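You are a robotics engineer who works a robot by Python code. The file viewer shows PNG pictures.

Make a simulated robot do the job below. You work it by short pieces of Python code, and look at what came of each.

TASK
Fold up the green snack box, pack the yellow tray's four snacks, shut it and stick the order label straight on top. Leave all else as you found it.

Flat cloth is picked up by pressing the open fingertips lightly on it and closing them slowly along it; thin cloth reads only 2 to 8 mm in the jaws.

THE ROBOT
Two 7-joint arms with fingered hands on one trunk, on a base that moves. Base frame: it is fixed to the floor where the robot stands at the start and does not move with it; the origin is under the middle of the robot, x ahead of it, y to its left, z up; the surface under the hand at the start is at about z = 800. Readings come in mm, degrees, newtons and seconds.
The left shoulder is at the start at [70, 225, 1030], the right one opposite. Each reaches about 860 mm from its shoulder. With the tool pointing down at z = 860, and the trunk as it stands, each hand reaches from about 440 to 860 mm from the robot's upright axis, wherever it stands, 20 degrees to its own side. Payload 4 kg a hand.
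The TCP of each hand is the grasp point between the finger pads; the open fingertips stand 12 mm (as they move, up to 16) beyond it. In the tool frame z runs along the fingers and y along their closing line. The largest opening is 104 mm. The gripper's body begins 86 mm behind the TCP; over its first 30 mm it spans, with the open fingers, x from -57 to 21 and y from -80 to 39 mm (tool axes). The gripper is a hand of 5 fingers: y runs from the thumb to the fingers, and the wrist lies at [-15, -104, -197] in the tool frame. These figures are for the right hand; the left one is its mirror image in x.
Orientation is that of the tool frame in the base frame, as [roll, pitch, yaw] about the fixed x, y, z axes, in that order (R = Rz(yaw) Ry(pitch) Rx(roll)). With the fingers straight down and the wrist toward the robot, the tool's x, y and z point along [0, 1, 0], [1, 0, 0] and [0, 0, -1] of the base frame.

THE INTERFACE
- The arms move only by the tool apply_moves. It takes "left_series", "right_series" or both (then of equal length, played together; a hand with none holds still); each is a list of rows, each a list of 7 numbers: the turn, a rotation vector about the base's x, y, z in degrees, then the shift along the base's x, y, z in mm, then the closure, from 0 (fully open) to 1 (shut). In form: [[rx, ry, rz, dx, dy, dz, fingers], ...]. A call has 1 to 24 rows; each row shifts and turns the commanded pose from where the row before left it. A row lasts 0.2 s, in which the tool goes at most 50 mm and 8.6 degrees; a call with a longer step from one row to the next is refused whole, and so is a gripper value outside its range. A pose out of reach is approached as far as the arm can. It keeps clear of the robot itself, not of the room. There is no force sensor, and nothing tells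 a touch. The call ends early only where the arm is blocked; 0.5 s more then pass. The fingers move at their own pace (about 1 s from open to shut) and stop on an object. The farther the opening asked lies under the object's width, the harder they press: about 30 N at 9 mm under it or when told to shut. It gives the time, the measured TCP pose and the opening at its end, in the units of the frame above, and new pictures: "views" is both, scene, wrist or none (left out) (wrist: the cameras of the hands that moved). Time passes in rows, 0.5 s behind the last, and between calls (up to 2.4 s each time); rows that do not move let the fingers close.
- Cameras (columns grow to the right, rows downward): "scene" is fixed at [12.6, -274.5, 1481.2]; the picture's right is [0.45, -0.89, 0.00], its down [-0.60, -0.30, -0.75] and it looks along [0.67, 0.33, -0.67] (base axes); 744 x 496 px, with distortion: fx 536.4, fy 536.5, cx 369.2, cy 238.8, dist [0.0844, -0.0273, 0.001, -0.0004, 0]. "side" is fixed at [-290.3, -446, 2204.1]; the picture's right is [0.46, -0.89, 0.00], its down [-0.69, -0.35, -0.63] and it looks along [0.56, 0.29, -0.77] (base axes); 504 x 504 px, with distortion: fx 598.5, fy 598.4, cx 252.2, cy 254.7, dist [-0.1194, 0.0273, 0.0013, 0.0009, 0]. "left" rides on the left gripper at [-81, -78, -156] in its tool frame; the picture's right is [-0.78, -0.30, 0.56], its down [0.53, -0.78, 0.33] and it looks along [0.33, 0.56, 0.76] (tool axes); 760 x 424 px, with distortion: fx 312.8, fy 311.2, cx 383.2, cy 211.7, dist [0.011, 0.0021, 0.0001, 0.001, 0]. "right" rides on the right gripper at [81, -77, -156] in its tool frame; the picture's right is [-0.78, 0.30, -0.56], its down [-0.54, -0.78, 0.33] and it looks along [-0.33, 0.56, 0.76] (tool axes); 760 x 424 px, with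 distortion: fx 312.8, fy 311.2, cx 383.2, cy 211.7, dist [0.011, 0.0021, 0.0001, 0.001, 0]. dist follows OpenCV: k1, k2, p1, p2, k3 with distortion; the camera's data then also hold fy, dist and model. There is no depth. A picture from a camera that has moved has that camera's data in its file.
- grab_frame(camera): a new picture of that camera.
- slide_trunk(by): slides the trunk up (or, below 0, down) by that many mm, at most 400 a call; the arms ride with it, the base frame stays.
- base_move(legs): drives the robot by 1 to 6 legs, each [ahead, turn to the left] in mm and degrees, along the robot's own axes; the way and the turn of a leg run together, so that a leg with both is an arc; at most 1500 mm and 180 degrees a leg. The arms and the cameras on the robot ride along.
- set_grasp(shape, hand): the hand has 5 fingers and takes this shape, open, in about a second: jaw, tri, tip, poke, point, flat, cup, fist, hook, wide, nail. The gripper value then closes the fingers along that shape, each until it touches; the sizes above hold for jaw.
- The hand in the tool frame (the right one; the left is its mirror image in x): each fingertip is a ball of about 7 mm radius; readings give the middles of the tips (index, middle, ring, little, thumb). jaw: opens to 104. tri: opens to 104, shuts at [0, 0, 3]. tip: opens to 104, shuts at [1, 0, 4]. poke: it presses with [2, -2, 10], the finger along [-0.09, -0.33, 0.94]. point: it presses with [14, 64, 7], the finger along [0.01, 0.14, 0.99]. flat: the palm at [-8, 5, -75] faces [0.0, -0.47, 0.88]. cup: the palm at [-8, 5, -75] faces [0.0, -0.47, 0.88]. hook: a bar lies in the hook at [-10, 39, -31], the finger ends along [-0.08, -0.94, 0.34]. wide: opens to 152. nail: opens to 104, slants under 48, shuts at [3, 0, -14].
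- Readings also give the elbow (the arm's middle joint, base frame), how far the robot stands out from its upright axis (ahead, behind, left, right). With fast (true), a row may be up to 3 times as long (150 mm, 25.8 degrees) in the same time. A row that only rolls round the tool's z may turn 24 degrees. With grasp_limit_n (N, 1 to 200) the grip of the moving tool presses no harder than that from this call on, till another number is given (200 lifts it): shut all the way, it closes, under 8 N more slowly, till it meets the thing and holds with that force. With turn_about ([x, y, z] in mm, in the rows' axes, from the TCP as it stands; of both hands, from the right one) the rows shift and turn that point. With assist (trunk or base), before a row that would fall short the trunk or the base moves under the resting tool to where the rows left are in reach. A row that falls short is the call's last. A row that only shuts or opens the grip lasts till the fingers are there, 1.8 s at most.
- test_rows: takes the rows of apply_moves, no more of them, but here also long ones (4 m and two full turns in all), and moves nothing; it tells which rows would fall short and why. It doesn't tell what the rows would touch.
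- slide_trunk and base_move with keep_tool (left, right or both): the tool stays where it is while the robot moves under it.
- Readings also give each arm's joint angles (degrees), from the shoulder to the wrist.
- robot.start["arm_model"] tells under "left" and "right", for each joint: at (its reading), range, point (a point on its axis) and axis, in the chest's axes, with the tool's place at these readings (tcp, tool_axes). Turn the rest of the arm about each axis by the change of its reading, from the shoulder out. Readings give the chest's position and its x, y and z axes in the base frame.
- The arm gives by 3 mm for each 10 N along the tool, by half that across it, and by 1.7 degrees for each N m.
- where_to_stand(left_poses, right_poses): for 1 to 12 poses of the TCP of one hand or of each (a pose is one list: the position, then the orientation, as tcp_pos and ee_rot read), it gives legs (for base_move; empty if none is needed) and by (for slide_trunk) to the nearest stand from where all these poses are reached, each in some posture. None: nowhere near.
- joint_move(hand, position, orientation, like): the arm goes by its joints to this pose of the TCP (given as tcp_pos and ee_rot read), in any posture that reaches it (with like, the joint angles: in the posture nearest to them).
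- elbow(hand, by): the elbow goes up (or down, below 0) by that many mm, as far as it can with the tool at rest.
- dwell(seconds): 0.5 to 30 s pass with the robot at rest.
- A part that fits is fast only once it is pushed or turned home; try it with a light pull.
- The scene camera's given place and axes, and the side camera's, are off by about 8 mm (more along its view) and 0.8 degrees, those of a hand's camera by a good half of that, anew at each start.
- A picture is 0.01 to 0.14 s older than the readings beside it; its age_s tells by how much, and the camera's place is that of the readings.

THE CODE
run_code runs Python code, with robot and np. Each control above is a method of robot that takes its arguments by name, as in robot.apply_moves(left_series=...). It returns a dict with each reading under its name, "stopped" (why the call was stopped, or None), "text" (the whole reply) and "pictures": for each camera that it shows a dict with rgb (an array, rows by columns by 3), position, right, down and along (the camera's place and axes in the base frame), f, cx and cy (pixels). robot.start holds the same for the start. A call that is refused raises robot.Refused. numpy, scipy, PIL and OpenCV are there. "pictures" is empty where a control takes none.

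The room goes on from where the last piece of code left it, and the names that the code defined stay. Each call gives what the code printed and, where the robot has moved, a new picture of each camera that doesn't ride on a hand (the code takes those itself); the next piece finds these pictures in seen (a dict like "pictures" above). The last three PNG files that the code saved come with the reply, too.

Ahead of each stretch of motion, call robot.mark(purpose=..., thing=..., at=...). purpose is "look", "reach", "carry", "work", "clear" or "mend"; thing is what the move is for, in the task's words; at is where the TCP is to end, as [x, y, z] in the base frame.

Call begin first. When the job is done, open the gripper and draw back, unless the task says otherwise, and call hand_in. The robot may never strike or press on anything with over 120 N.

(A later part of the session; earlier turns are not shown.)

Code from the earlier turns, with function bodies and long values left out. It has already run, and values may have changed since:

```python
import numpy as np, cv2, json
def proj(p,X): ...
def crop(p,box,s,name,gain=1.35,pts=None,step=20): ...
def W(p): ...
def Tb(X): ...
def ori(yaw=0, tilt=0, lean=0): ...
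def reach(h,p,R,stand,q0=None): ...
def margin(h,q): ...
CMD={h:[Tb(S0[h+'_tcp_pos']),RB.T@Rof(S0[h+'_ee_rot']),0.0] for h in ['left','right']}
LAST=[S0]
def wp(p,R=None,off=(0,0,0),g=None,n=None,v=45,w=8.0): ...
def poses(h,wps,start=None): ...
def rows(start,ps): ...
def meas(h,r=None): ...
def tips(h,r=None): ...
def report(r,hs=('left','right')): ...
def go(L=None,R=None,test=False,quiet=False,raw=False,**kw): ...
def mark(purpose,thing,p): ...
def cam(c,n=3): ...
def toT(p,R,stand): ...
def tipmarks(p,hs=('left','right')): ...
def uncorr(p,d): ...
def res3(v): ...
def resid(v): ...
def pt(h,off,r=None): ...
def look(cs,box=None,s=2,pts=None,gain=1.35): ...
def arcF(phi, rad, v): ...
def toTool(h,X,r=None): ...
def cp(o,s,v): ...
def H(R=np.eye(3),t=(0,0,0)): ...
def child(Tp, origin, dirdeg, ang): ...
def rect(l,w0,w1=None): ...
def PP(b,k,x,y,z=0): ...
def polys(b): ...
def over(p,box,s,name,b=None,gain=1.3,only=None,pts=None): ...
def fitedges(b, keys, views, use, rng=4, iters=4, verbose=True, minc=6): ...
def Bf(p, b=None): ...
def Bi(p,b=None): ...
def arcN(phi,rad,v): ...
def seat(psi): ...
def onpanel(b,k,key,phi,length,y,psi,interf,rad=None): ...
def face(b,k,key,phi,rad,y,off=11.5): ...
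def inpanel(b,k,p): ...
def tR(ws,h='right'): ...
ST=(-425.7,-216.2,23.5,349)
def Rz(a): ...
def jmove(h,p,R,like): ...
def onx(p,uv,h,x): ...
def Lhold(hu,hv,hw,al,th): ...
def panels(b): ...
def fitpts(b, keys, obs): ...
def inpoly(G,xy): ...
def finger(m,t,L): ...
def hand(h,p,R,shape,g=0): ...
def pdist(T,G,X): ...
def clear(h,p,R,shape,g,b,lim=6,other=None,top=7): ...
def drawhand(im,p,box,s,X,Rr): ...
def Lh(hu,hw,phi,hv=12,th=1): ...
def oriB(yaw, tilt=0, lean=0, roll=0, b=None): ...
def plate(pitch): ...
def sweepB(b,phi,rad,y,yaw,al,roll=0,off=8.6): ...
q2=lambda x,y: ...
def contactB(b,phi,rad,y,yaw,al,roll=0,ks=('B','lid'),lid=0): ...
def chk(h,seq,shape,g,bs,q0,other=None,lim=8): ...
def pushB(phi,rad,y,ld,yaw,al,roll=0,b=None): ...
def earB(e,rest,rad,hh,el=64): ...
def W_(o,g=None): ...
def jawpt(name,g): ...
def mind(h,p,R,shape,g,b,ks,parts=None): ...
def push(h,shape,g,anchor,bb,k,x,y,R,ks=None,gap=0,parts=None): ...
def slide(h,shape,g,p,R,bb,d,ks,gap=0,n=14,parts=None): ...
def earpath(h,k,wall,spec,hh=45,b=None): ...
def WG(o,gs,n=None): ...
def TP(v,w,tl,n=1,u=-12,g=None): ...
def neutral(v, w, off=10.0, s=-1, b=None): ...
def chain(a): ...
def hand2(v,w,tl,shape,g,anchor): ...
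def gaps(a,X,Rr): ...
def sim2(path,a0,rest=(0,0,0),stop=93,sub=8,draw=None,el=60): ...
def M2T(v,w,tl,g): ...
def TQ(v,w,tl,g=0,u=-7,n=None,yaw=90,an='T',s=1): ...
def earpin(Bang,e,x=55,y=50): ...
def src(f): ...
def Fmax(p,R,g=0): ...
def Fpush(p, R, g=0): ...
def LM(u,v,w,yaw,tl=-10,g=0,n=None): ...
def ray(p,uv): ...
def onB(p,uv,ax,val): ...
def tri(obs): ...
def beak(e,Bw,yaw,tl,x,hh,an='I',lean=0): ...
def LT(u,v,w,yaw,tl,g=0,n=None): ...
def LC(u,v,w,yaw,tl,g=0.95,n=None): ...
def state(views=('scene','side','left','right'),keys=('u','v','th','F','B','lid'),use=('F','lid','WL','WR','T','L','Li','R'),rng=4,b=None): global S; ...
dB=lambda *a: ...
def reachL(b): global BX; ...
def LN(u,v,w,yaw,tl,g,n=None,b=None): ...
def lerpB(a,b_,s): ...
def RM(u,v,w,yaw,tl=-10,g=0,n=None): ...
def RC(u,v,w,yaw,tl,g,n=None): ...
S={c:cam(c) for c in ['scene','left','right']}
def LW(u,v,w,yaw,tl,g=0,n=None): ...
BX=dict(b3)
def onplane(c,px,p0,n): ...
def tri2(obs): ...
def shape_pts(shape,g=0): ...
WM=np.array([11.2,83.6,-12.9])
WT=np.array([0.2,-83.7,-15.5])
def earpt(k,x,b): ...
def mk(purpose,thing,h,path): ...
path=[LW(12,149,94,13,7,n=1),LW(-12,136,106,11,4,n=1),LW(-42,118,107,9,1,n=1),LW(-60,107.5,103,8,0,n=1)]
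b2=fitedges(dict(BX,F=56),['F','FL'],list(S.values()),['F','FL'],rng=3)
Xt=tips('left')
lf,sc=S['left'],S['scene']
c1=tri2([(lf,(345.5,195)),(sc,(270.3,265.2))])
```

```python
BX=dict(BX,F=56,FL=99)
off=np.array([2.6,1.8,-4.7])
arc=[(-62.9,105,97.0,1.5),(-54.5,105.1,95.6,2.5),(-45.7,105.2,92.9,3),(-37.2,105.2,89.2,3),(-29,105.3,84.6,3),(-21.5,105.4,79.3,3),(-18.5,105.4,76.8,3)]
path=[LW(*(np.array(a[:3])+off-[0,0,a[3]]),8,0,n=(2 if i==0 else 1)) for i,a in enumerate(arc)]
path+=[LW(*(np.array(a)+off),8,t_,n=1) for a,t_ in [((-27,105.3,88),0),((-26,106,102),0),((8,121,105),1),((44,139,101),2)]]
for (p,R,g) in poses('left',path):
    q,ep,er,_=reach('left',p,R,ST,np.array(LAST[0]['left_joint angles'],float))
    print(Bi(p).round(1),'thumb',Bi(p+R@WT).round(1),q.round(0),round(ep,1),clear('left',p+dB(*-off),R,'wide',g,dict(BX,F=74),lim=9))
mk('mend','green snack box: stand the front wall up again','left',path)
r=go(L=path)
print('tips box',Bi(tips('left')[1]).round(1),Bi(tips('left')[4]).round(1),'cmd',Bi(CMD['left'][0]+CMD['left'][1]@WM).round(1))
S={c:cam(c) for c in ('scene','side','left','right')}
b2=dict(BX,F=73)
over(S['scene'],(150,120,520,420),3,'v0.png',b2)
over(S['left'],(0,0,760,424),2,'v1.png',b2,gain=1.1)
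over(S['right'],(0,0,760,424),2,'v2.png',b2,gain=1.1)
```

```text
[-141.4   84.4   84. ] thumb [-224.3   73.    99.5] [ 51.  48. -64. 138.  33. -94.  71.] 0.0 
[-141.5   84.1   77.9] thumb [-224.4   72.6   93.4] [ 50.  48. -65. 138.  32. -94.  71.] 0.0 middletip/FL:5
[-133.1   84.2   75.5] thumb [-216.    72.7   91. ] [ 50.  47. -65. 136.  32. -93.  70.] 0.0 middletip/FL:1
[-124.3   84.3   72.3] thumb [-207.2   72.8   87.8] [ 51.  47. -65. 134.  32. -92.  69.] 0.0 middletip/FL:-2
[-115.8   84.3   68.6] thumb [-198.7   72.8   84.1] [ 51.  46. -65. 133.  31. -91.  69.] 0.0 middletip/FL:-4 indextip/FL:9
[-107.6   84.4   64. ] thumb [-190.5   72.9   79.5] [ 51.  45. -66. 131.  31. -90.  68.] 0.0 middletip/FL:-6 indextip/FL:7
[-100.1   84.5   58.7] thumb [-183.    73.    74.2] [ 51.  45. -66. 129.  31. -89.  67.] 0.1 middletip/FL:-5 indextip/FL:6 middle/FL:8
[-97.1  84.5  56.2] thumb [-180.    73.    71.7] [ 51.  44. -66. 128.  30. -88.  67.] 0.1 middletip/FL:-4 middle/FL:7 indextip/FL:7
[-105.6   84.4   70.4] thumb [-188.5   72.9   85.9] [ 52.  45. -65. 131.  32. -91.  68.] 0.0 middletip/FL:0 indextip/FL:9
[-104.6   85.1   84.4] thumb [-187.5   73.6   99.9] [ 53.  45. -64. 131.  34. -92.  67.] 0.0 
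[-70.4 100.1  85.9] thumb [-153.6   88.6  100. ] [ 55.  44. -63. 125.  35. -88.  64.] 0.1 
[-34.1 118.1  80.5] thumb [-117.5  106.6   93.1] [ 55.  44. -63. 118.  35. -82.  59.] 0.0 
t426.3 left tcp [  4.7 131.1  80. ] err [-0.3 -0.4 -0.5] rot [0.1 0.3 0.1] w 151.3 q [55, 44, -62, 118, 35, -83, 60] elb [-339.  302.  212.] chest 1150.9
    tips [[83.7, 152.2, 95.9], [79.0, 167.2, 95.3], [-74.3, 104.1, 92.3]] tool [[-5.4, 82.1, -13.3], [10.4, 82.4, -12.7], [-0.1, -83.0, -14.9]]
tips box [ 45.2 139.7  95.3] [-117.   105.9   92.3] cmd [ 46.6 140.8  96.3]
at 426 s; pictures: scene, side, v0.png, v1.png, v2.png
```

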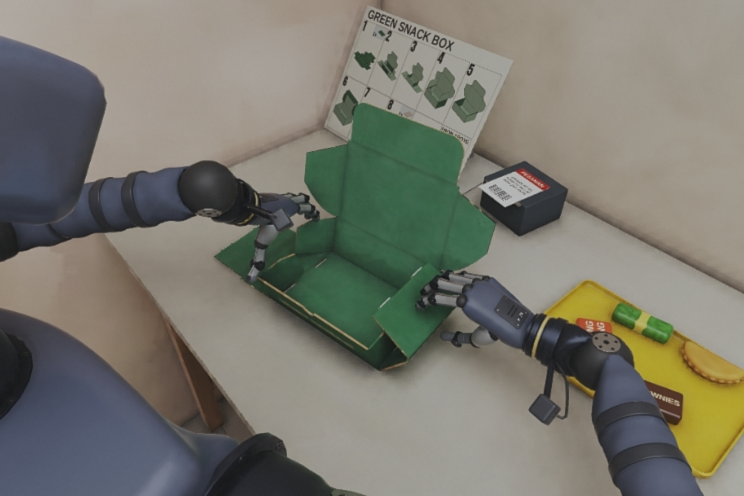

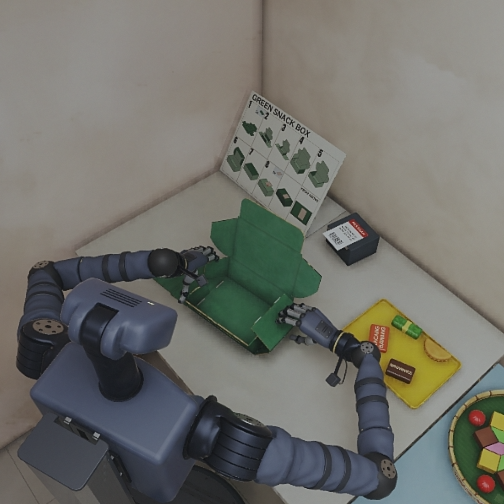

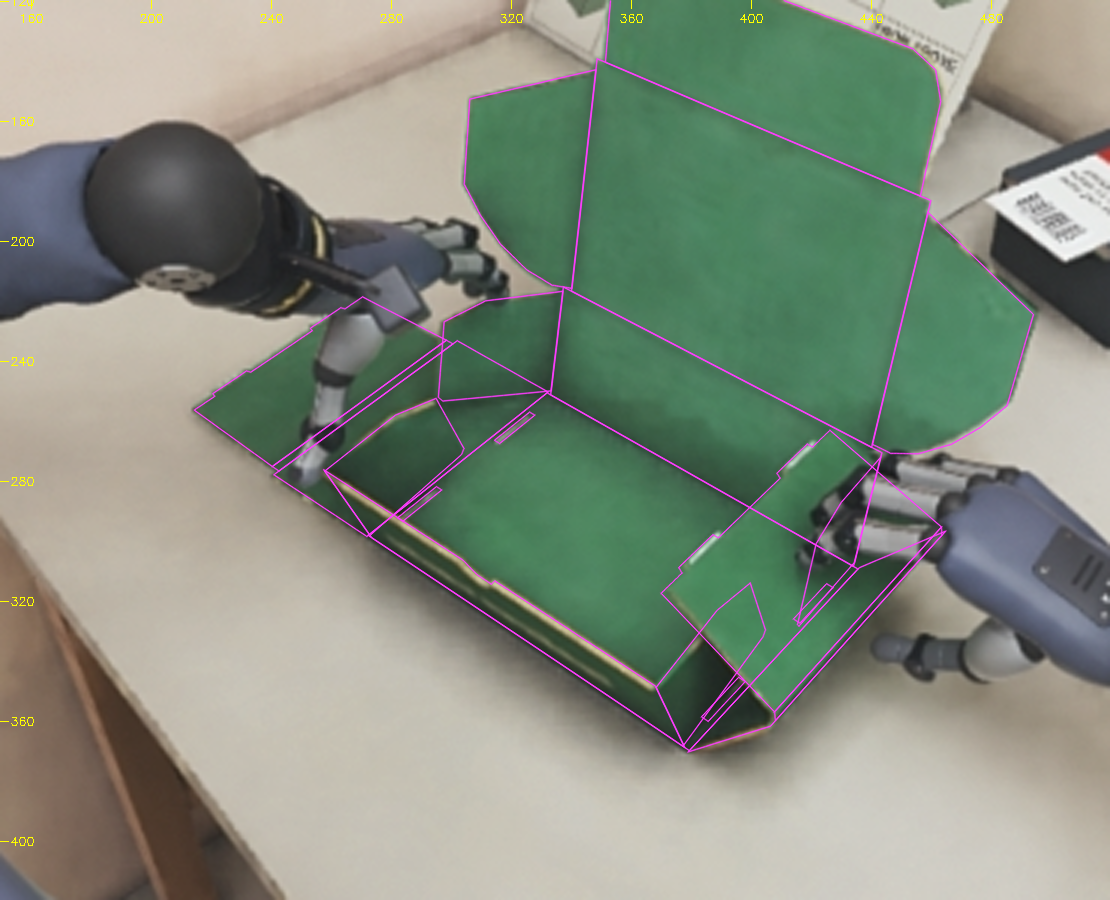

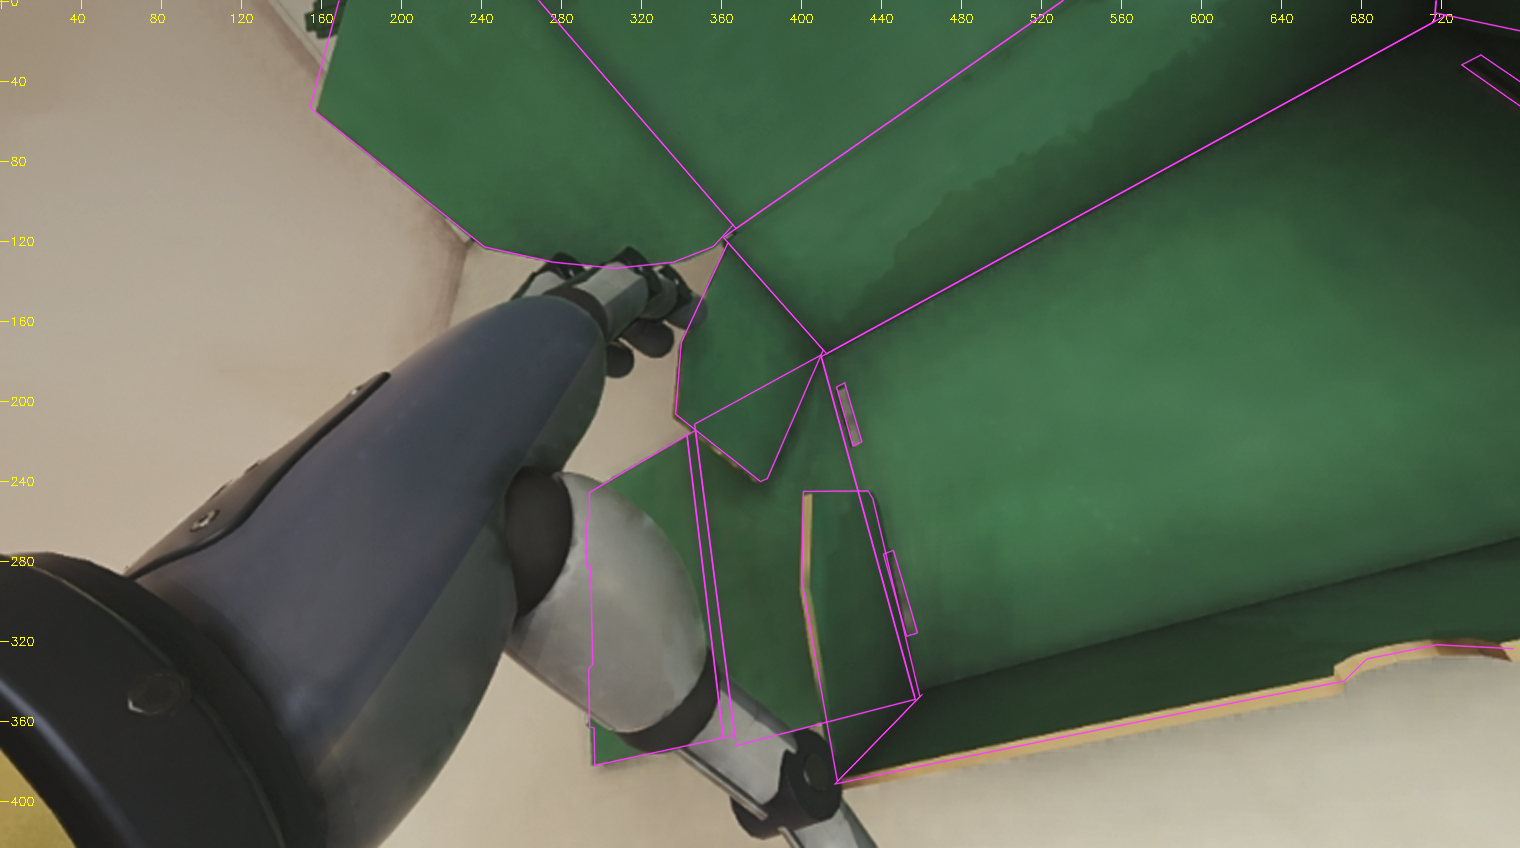

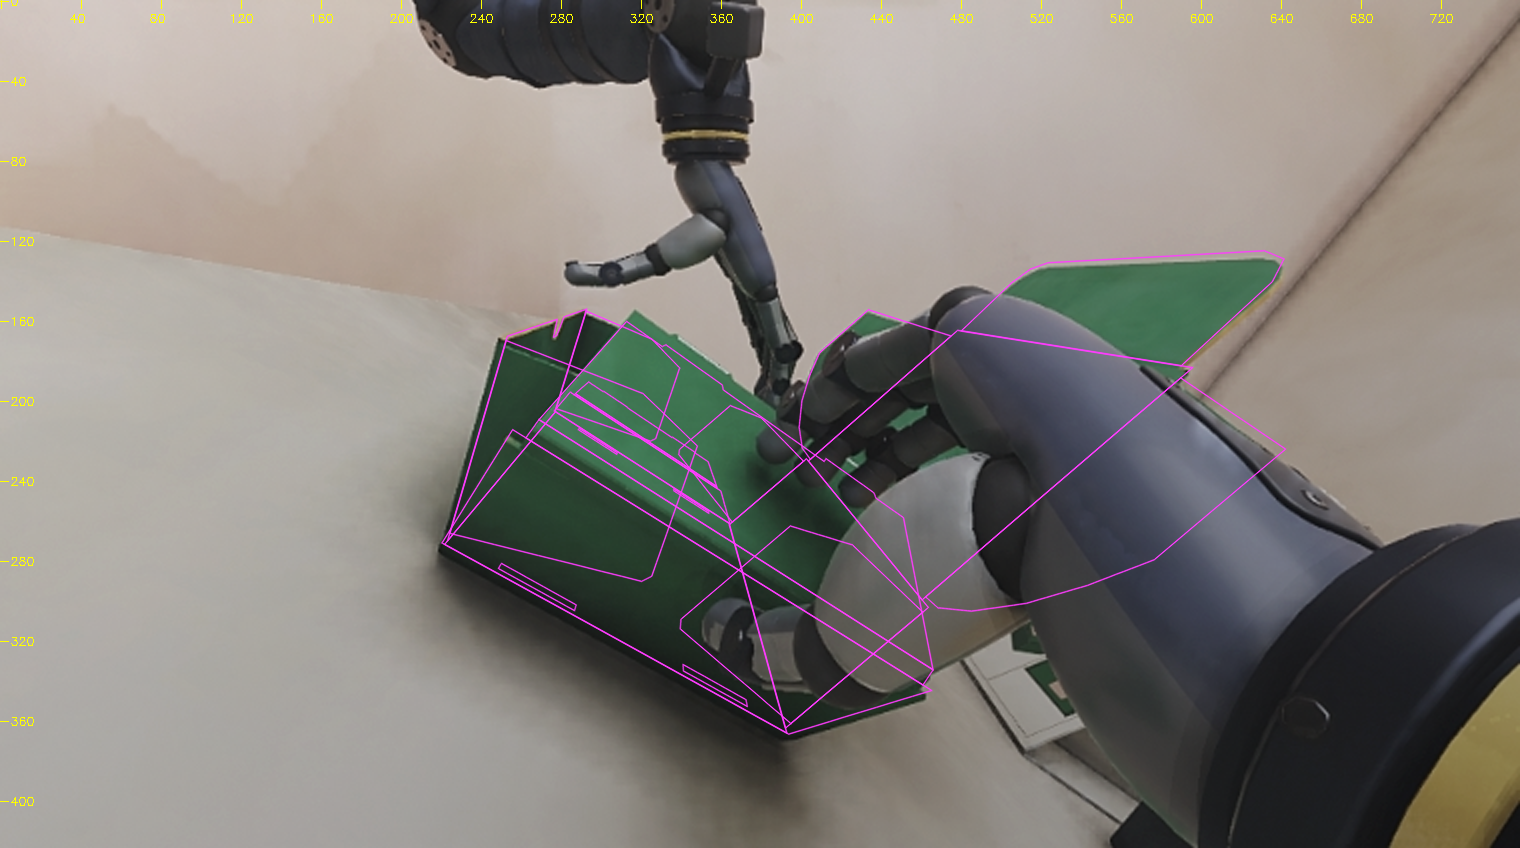

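```python
b2=fitedges(dict(BX,F=73),['F','BL'],[S['scene'],S['left']],['F','BL'],rng=3); BX=dict(BX,F=b2['F'],BL=b2['BL'])
for Bv in (77,81,85.5,90): print(Bv,[earpt('BL',x,dict(BX,B=Bv)).round(1).tolist() for x in (44,48.5)])
def thumbF(p,R,g,s=1):
    # wall angle at which F's top edge just touches the thumb, and the contact normal from the vertical
    N,X,Rr=hand('left' if s==1 else 'right',p,R,'wide',g); m=np.char.startswith(N,'th'); Xb=np.array([Bi(x) for x in X[m]]); rr=Rr[m]
    A=np.concatenate([np.linspace(Xb[i],Xb[i+1],6) for i in range(len(Xb)-1)]); ra=np.concatenate([np.linspace(rr[i],rr[i+1],6) for i in range(len(Xb)-1)])
    for Fv in np.arange(100,55,-0.5):
        e=np.array([-77-77*np.cos(np.radians(Fv)),2+77*np.sin(np.radians(Fv))]); d=e-A[:,[0,2]]; k=(np.linalg.norm(d,axis=1)-ra).argmin()
        if np.linalg.norm(d[k])-ra[k]<1.25: return Fv,round(float(np.degrees(np.arctan2(d[k,0],-d[k,1])))),round(float(A[k,1]))
    return None
for fu in (37.5,41):
  for g in (0,0.1,0.2,0.28):
    print(fu,g,[(tl,thumbF(Bf((fu,138.5,80.5))-oriB(9,tl)@WM,oriB(9,tl),g)) for tl in (3,5,7,9,11)])
```

```text
{'F': 74.0, 'BL': 60.1} n 140 med 0.48
77 [[56.2, 136.4, 81.4], [52.4, 138.7, 82.0]]
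81 [[50.7, 136.4, 79.8], [46.8, 138.7, 80.1]]
85.5 [[44.7, 136.4, 77.5], [40.8, 138.7, 77.5]]
90 [[38.9, 136.4, 74.7], [35.0, 138.7, 74.5]]
37.5 0 [(3, None), (5, (np.float64(72.0), 46, 105)), (7, (np.float64(75.5), 61, 106)), (9, (np.float64(78.0), 62, 106)), (11, (np.float64(80.5), 62, 107))]
37.5 0.1 [(3, (np.float64(71.0), 53, 104)), (5, (np.float64(75.5), 58, 105)), (7, (np.float64(78.0), 61, 106)), (9, (np.float64(80.0), 61, 106)), (11, (np.float64(82.0), 67, 106))]
37.5 0.2 [(3, (np.float64(76.5), 70, 105)), (5, (np.float64(78.5), 65, 105)), (7, (np.float64(80.5), 66, 105)), (9, (np.float64(82.0), 72, 105)), (11, (np.float64(83.0), 69, 105))]
37.5 0.28 [(3, (np.float64(79.0), 77, 105)), (5, (np.float64(80.5), 68, 105)), (7, (np.float64(82.0), 75, 105)), (9, (np.float64(83.0), 73, 105)), (11, (np.float64(84.0), 78, 104))]
41 0 [(3, (np.float64(62.0), 29, 102)), (5, (np.float64(75.5), 55, 105)), (7, (np.float64(78.5), 59, 106)), (9, (np.float64(81.0), 59, 106)), (11, (np.float64(83.0), 63, 107))]
41 0.1 [(3, (np.float64(75.0), 50, 105)), (5, (np.float64(78.5), 57, 105)), (7, (np.float64(81.0), 60, 106)), (9, (np.float64(83.0), 65, 106)), (11, (np.float64(84.5), 68, 106))]
41 0.2 [(3, (np.float64(79.5), 52, 105)), (5, (np.float64(81.5), 62, 105)), (7, (np.float64(83.0), 68, 105)), (9, (np.float64(84.5), 67, 105)), (11, (np.float64(86.0), 72, 105))]
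41 0.28 [(3, (np.float64(82.0), 64, 105)), (5, (np.float64(83.5), 72, 105)), (7, (np.float64(84.5), 70, 105)), (9, (np.float64(85.5), 75, 105)), (11, (np.float64(86.5), 79, 104))]
at 426 s; pictures: none, as the robot has not moved
```

```python
off=np.array([1.6,1.2,0])
path=[LW(*(np.array(a[:3])+off),a[3],a[4],g=a[5],n=a[6]) for a in [(52.8,138.3,91.5,8,1.5,0,1),(52.8,138.3,86.3,8,1,0,1),(47.8,138.3,83,8,1,0,1),(42,138.3,79.5,8.5,1,0,1),(36.5,138.3,75.5,9,1.5,0,1),(36.5,138.3,75,9,6,0.0,1),(37,138.3,75,9,10,0.05,1)]]
mk('work','green snack box: hold front and back walls upright','left',path)
r=go(L=path,grasp_limit_n=10)
print('tips box',Bi(tips('left')[1]).round(1),Bi(tips('left')[4]).round(1),'cmd',Bi(CMD['left'][0]+CMD['left'][1]@WM).round(1))
S={c:cam(c) for c in ('scene','side','left','right')}
b2=fitedges(dict(BX,F=81,B=89),['F','B'],list(S.values()),['F','lid','WL','WR','T'],rng=5)
over(S['scene'],(150,120,520,420),3,'v0.png',b2)
over(S['left'],(0,0,760,424),2,'v1.png',b2,gain=1.1)
over(S['right'],(0,0,760,424),2,'v2.png',b2,gain=1.1)
```

```text
t428.2 left tcp [ -0.3 128.6  52.3] err [-1.2  0.2  4.5] rot [ 0.1 -0.4  0.2] w 149.3 q [49, 46, -66, 122, 20, -77, 67] elb [-370.  300.  197.] chest 1150.5
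    tips [[72.9, 149.0, 77.9], [70.1, 166.7, 80.4], [-76.0, 101.6, 48.5]] tool [[-5.7, 79.2, -11.5], [11.9, 83.0, -13.3], [0.4, -79.7, -10.8]]
tips box [ 36.4 140.8  80.4] [-119.2  103.8   48.5] cmd [ 38.6 139.5  75. ]
{'F': 82.8, 'B': 87.7} n 702 med 0.74
at 428 s; pictures: scene, side, v0.png, v1.png, v2.png
```

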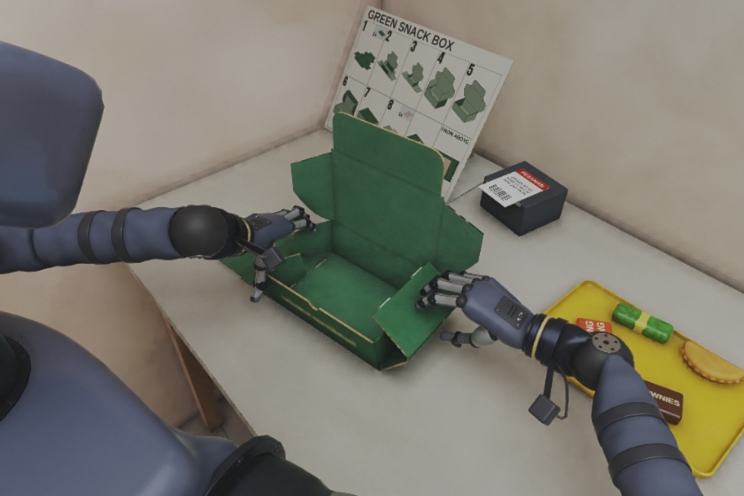

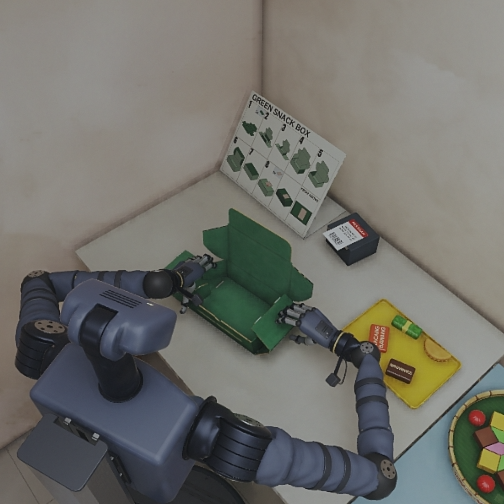

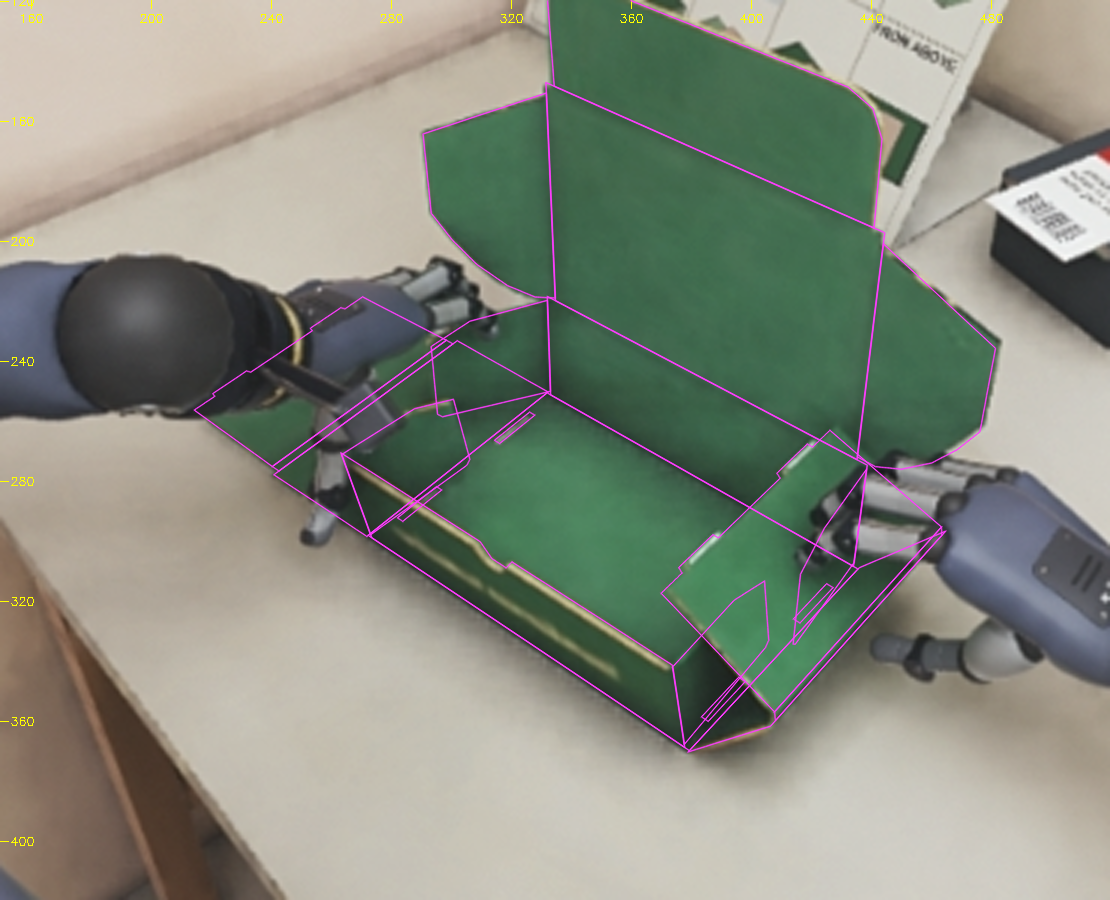

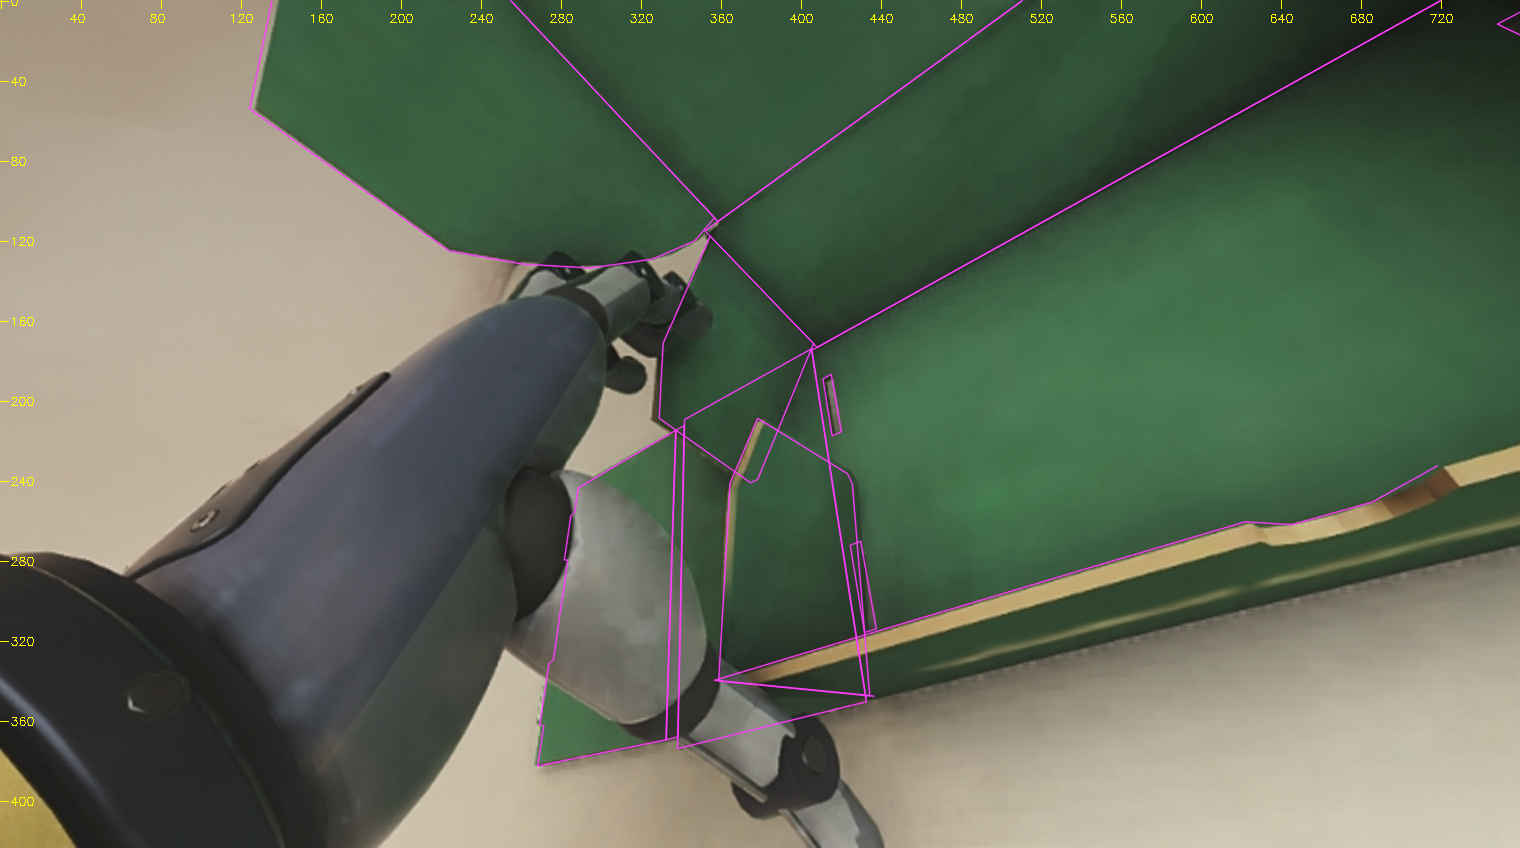

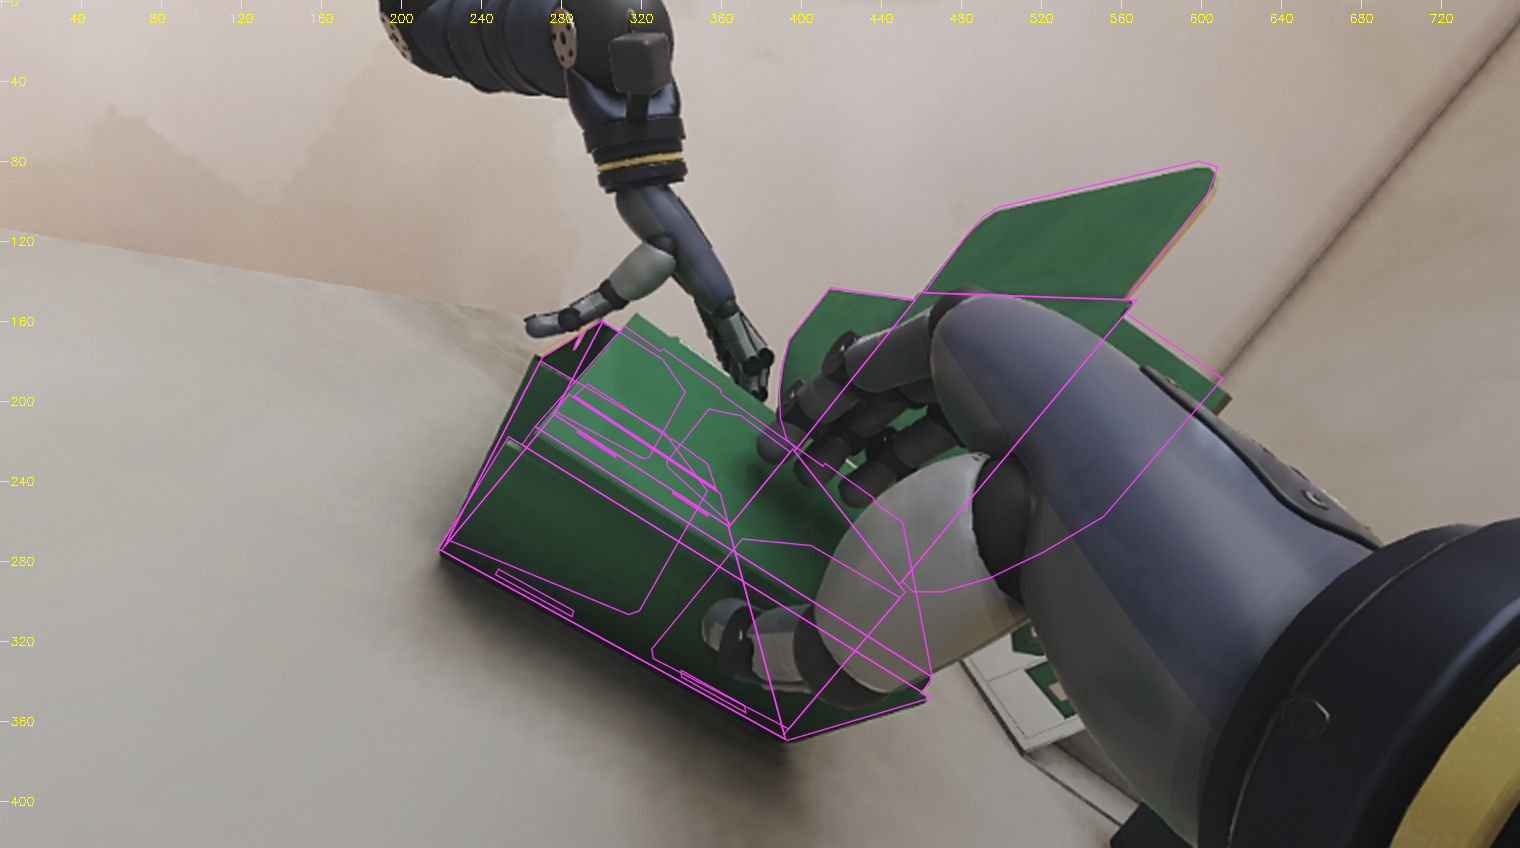

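```python
BX=dict(BX,F=83,B=88)
print('R thumb',Bi(tips('right')[4]).round(1))
pl=[LW(38.2,139.3,74.5,9,11,g=0.28,n=3)]
pr=[TQ(-168,59,45,g=0.55,u=0,n=2),TQ(-148,60,39,g=0.55,u=0,n=1),TQ(-128,60,33,g=0.55,u=0,n=2)]
mk('work','green snack box: raise the right side wall','right',pr)
r=go(L=pl,R=pr,grasp_limit_n=10)
print('L',Bi(tips('left')[1]).round(1),Bi(tips('left')[4]).round(1),'R',[Bi(x).round(1).tolist() for x in tips('right')])
S={c:cam(c) for c in ('scene','side','left','right')}
b2=fitedges(dict(BX,F=88,B=88,R=86),['F','B'],list(S.values()),['F','lid','WL','WR','T'],rng=5)
over(S['scene'],(150,120,520,420),3,'v0.png',b2)
over(S['left'],(0,0,760,424),2,'v1.png',b2,gain=1.1)
over(S['right'],(0,0,760,424),2,'v2.png',b2,gain=1.1)
```

```text
R thumb [  -0.1 -180.5   58.2]
t429.7 left tcp [ -1.7 128.   50. ] err [-2.7 -0.3  4.1] rot [ 0.1 -0.7  0.1] w 146.7 q [48, 46, -67, 122, 17, -76, 68] elb [-371.  301.  193.] chest 1150.5
    tips [[69.3, 147.6, 76.6], [67.7, 165.3, 79.2], [-73.1, 101.6, 43.3]] tool [[-5.6, 77.3, -11.1], [11.6, 82.3, -12.8], [-0.6, -75.9, -8.9]]
t429.7 right tcp [ 79.5 -81.7  79.2] err [ 0.1 -1.9  0.1] rot [ 0.1  0.1 -0.2] w 47.8 q [47, 49, -59, 98, 122, -40, -65] elb [ -18. -544.  200.] chest 1150.5
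    tips [[69.2, -55.7, 93.3], [85.9, -52.0, 92.8], [84.0, -106.4, 59.5]] tool [[5.4, 30.7, 3.2], [-11.7, 31.0, 3.9], [0.0, -31.8, 2.8]]
L [ 33.8 139.9  79.2] [-116.4  103.3   43.3] R [[-5.5, -77.6, 93.3], [11.6, -77.0, 92.8], [28.1, -79.2, 96.8], [42.4, -84.0, 106.8], [-0.3, -130.2, 59.5]]
{'F': 83.5, 'B': 89.8} n 639 med 0.75
at 430 s; pictures: scene, side, v0.png, v1.png, v2.png
```

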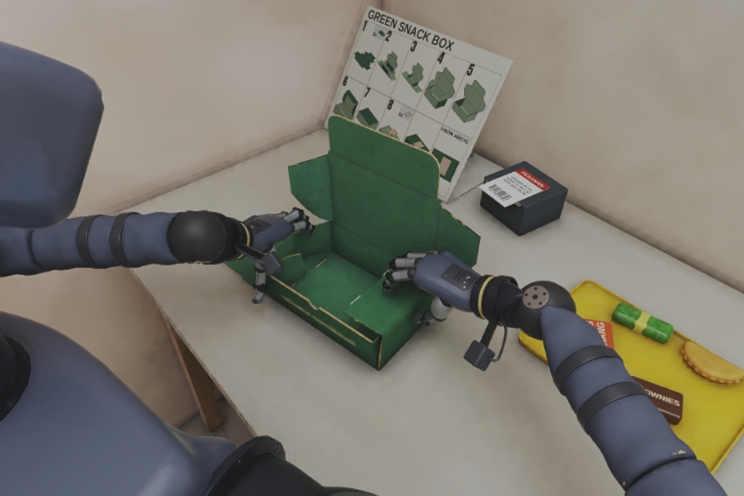

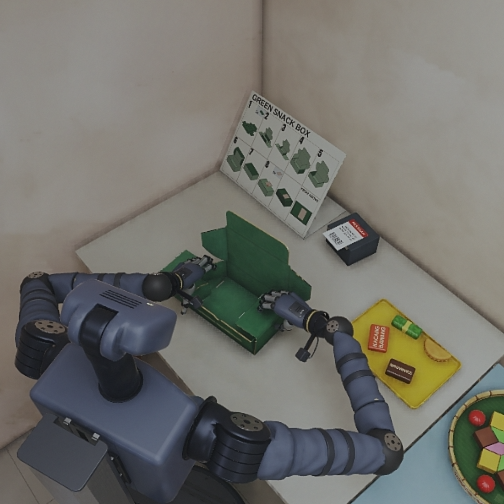

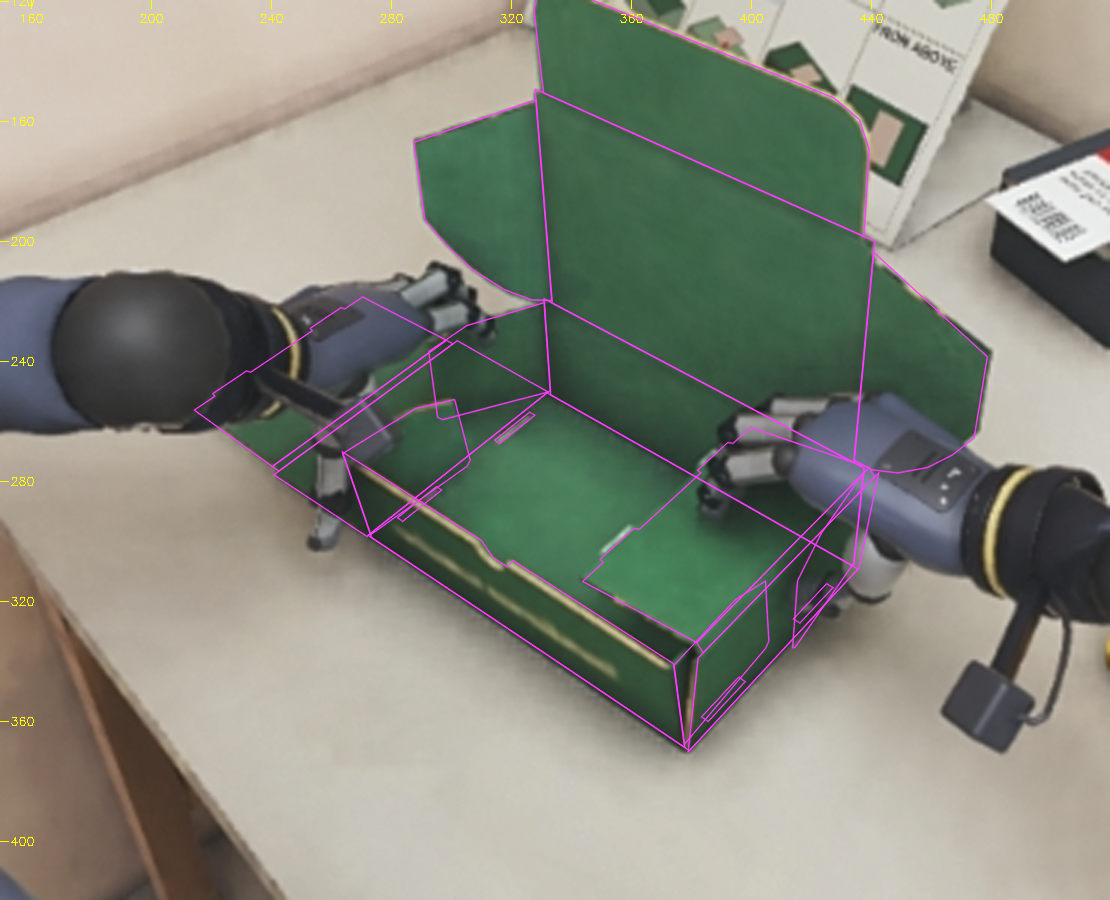

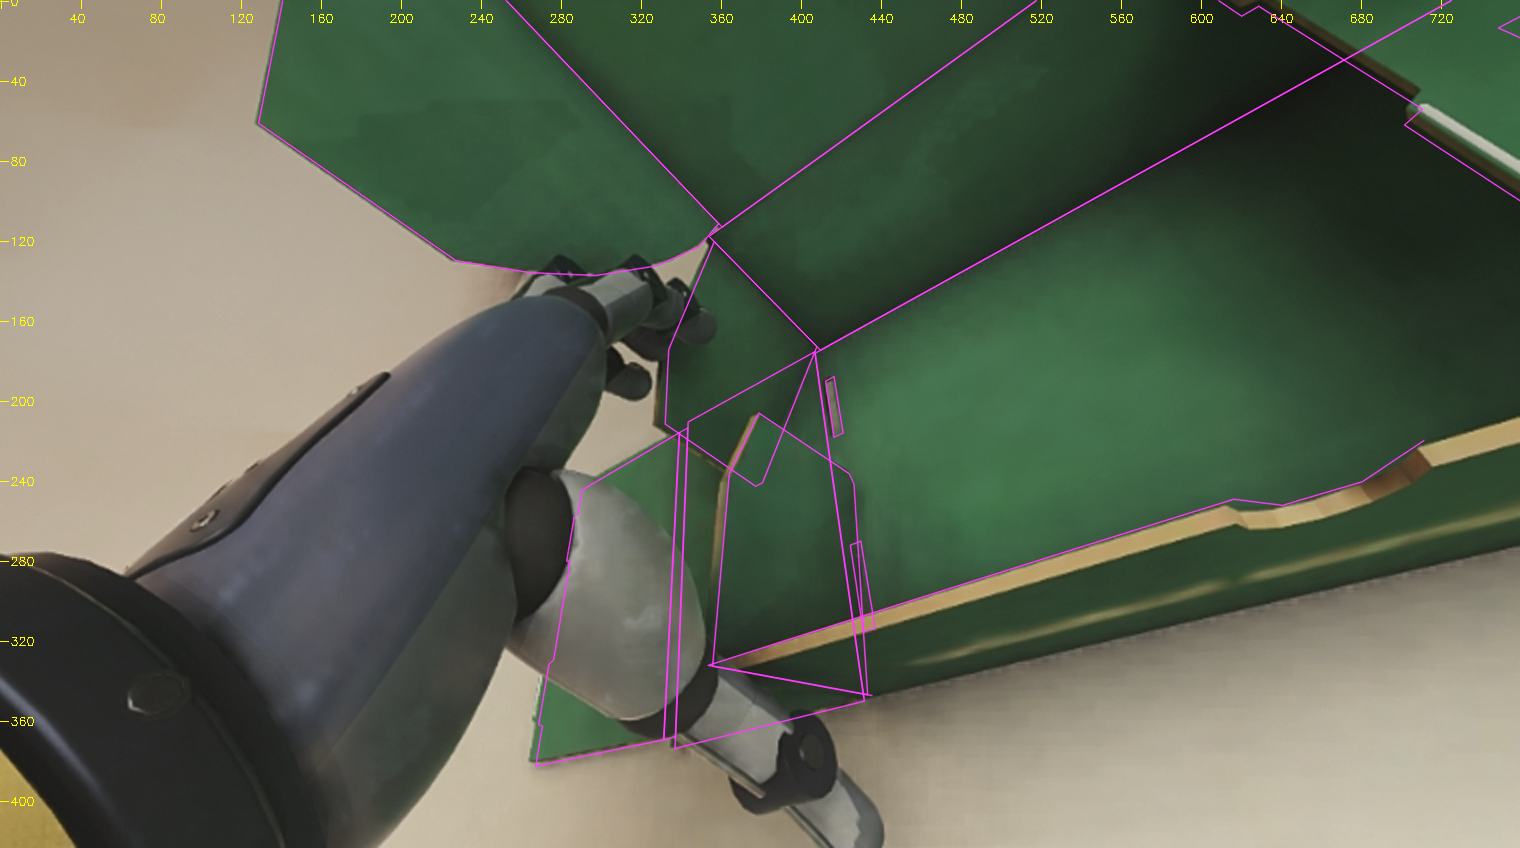

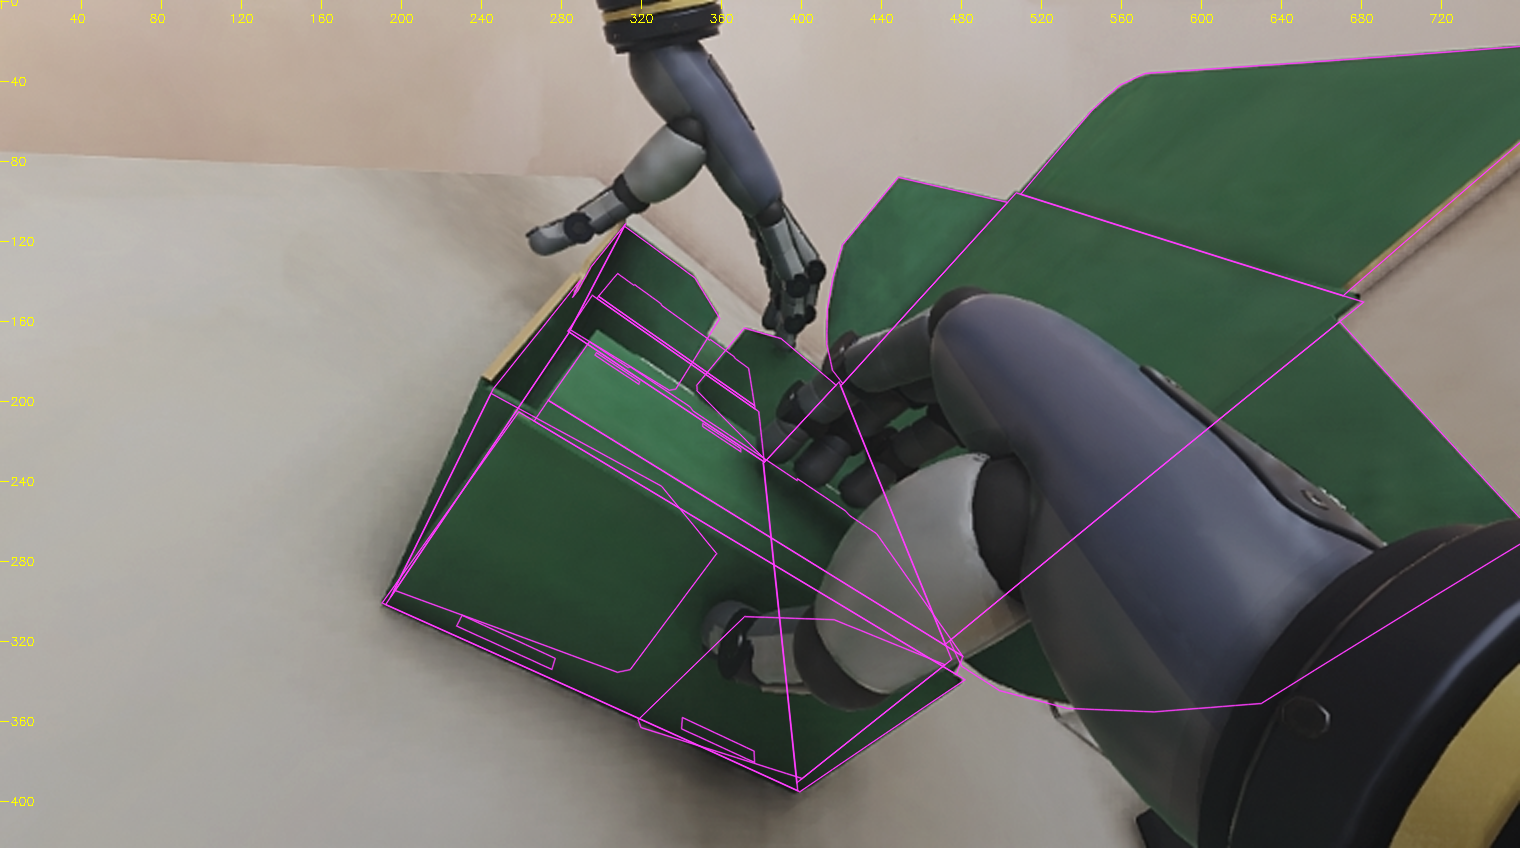

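```python
pl=[LW(40,139.3,74.5,9,14.5,g=0.33,n=2)]
mk('work','green snack box: hold front and back walls upright','left',pl)
r=go(L=pl,grasp_limit_n=13)
print('L',Bi(tips('left')[1]).round(1),Bi(tips('left')[4]).round(1))
S={c:cam(c) for c in ('scene','side','left','right')}
b2=fitedges(dict(BX,F=87,B=89,R=86),['F','B'],list(S.values()),['F','lid','WL','WR','T'],rng=5)
over(S['scene'],(150,120,520,420),3,'v0.png',b2)
over(S['left'],(0,0,760,424),2,'v1.png',b2,gain=1.1)
over(S['right'],(0,0,760,424),2,'v2.png',b2,gain=1.1)
```

```text
t430.6 left tcp [  2.4 127.5  45. ] err [-2.1 -1.8  3.9] rot [ 0.3 -0.6  0. ] w 144.9 q [46, 46, -67, 123, 11, -74, 69] elb [-376.  301.  184.] chest 1150.5
    tips [[71.0, 144.9, 74.6], [69.4, 164.2, 77.8], [-67.4, 102.4, 33.0]] tool [[-6.6, 75.8, -10.1], [12.1, 81.4, -11.9], [-0.1, -74.7, -7.9]]
L [ 35.2 138.5  77.8] [-110.6  103.    33. ]
{'F': 85.5, 'B': 90.2} n 613 med 0.76
at 431 s; pictures: scene, side, v0.png, v1.png, v2.png
```

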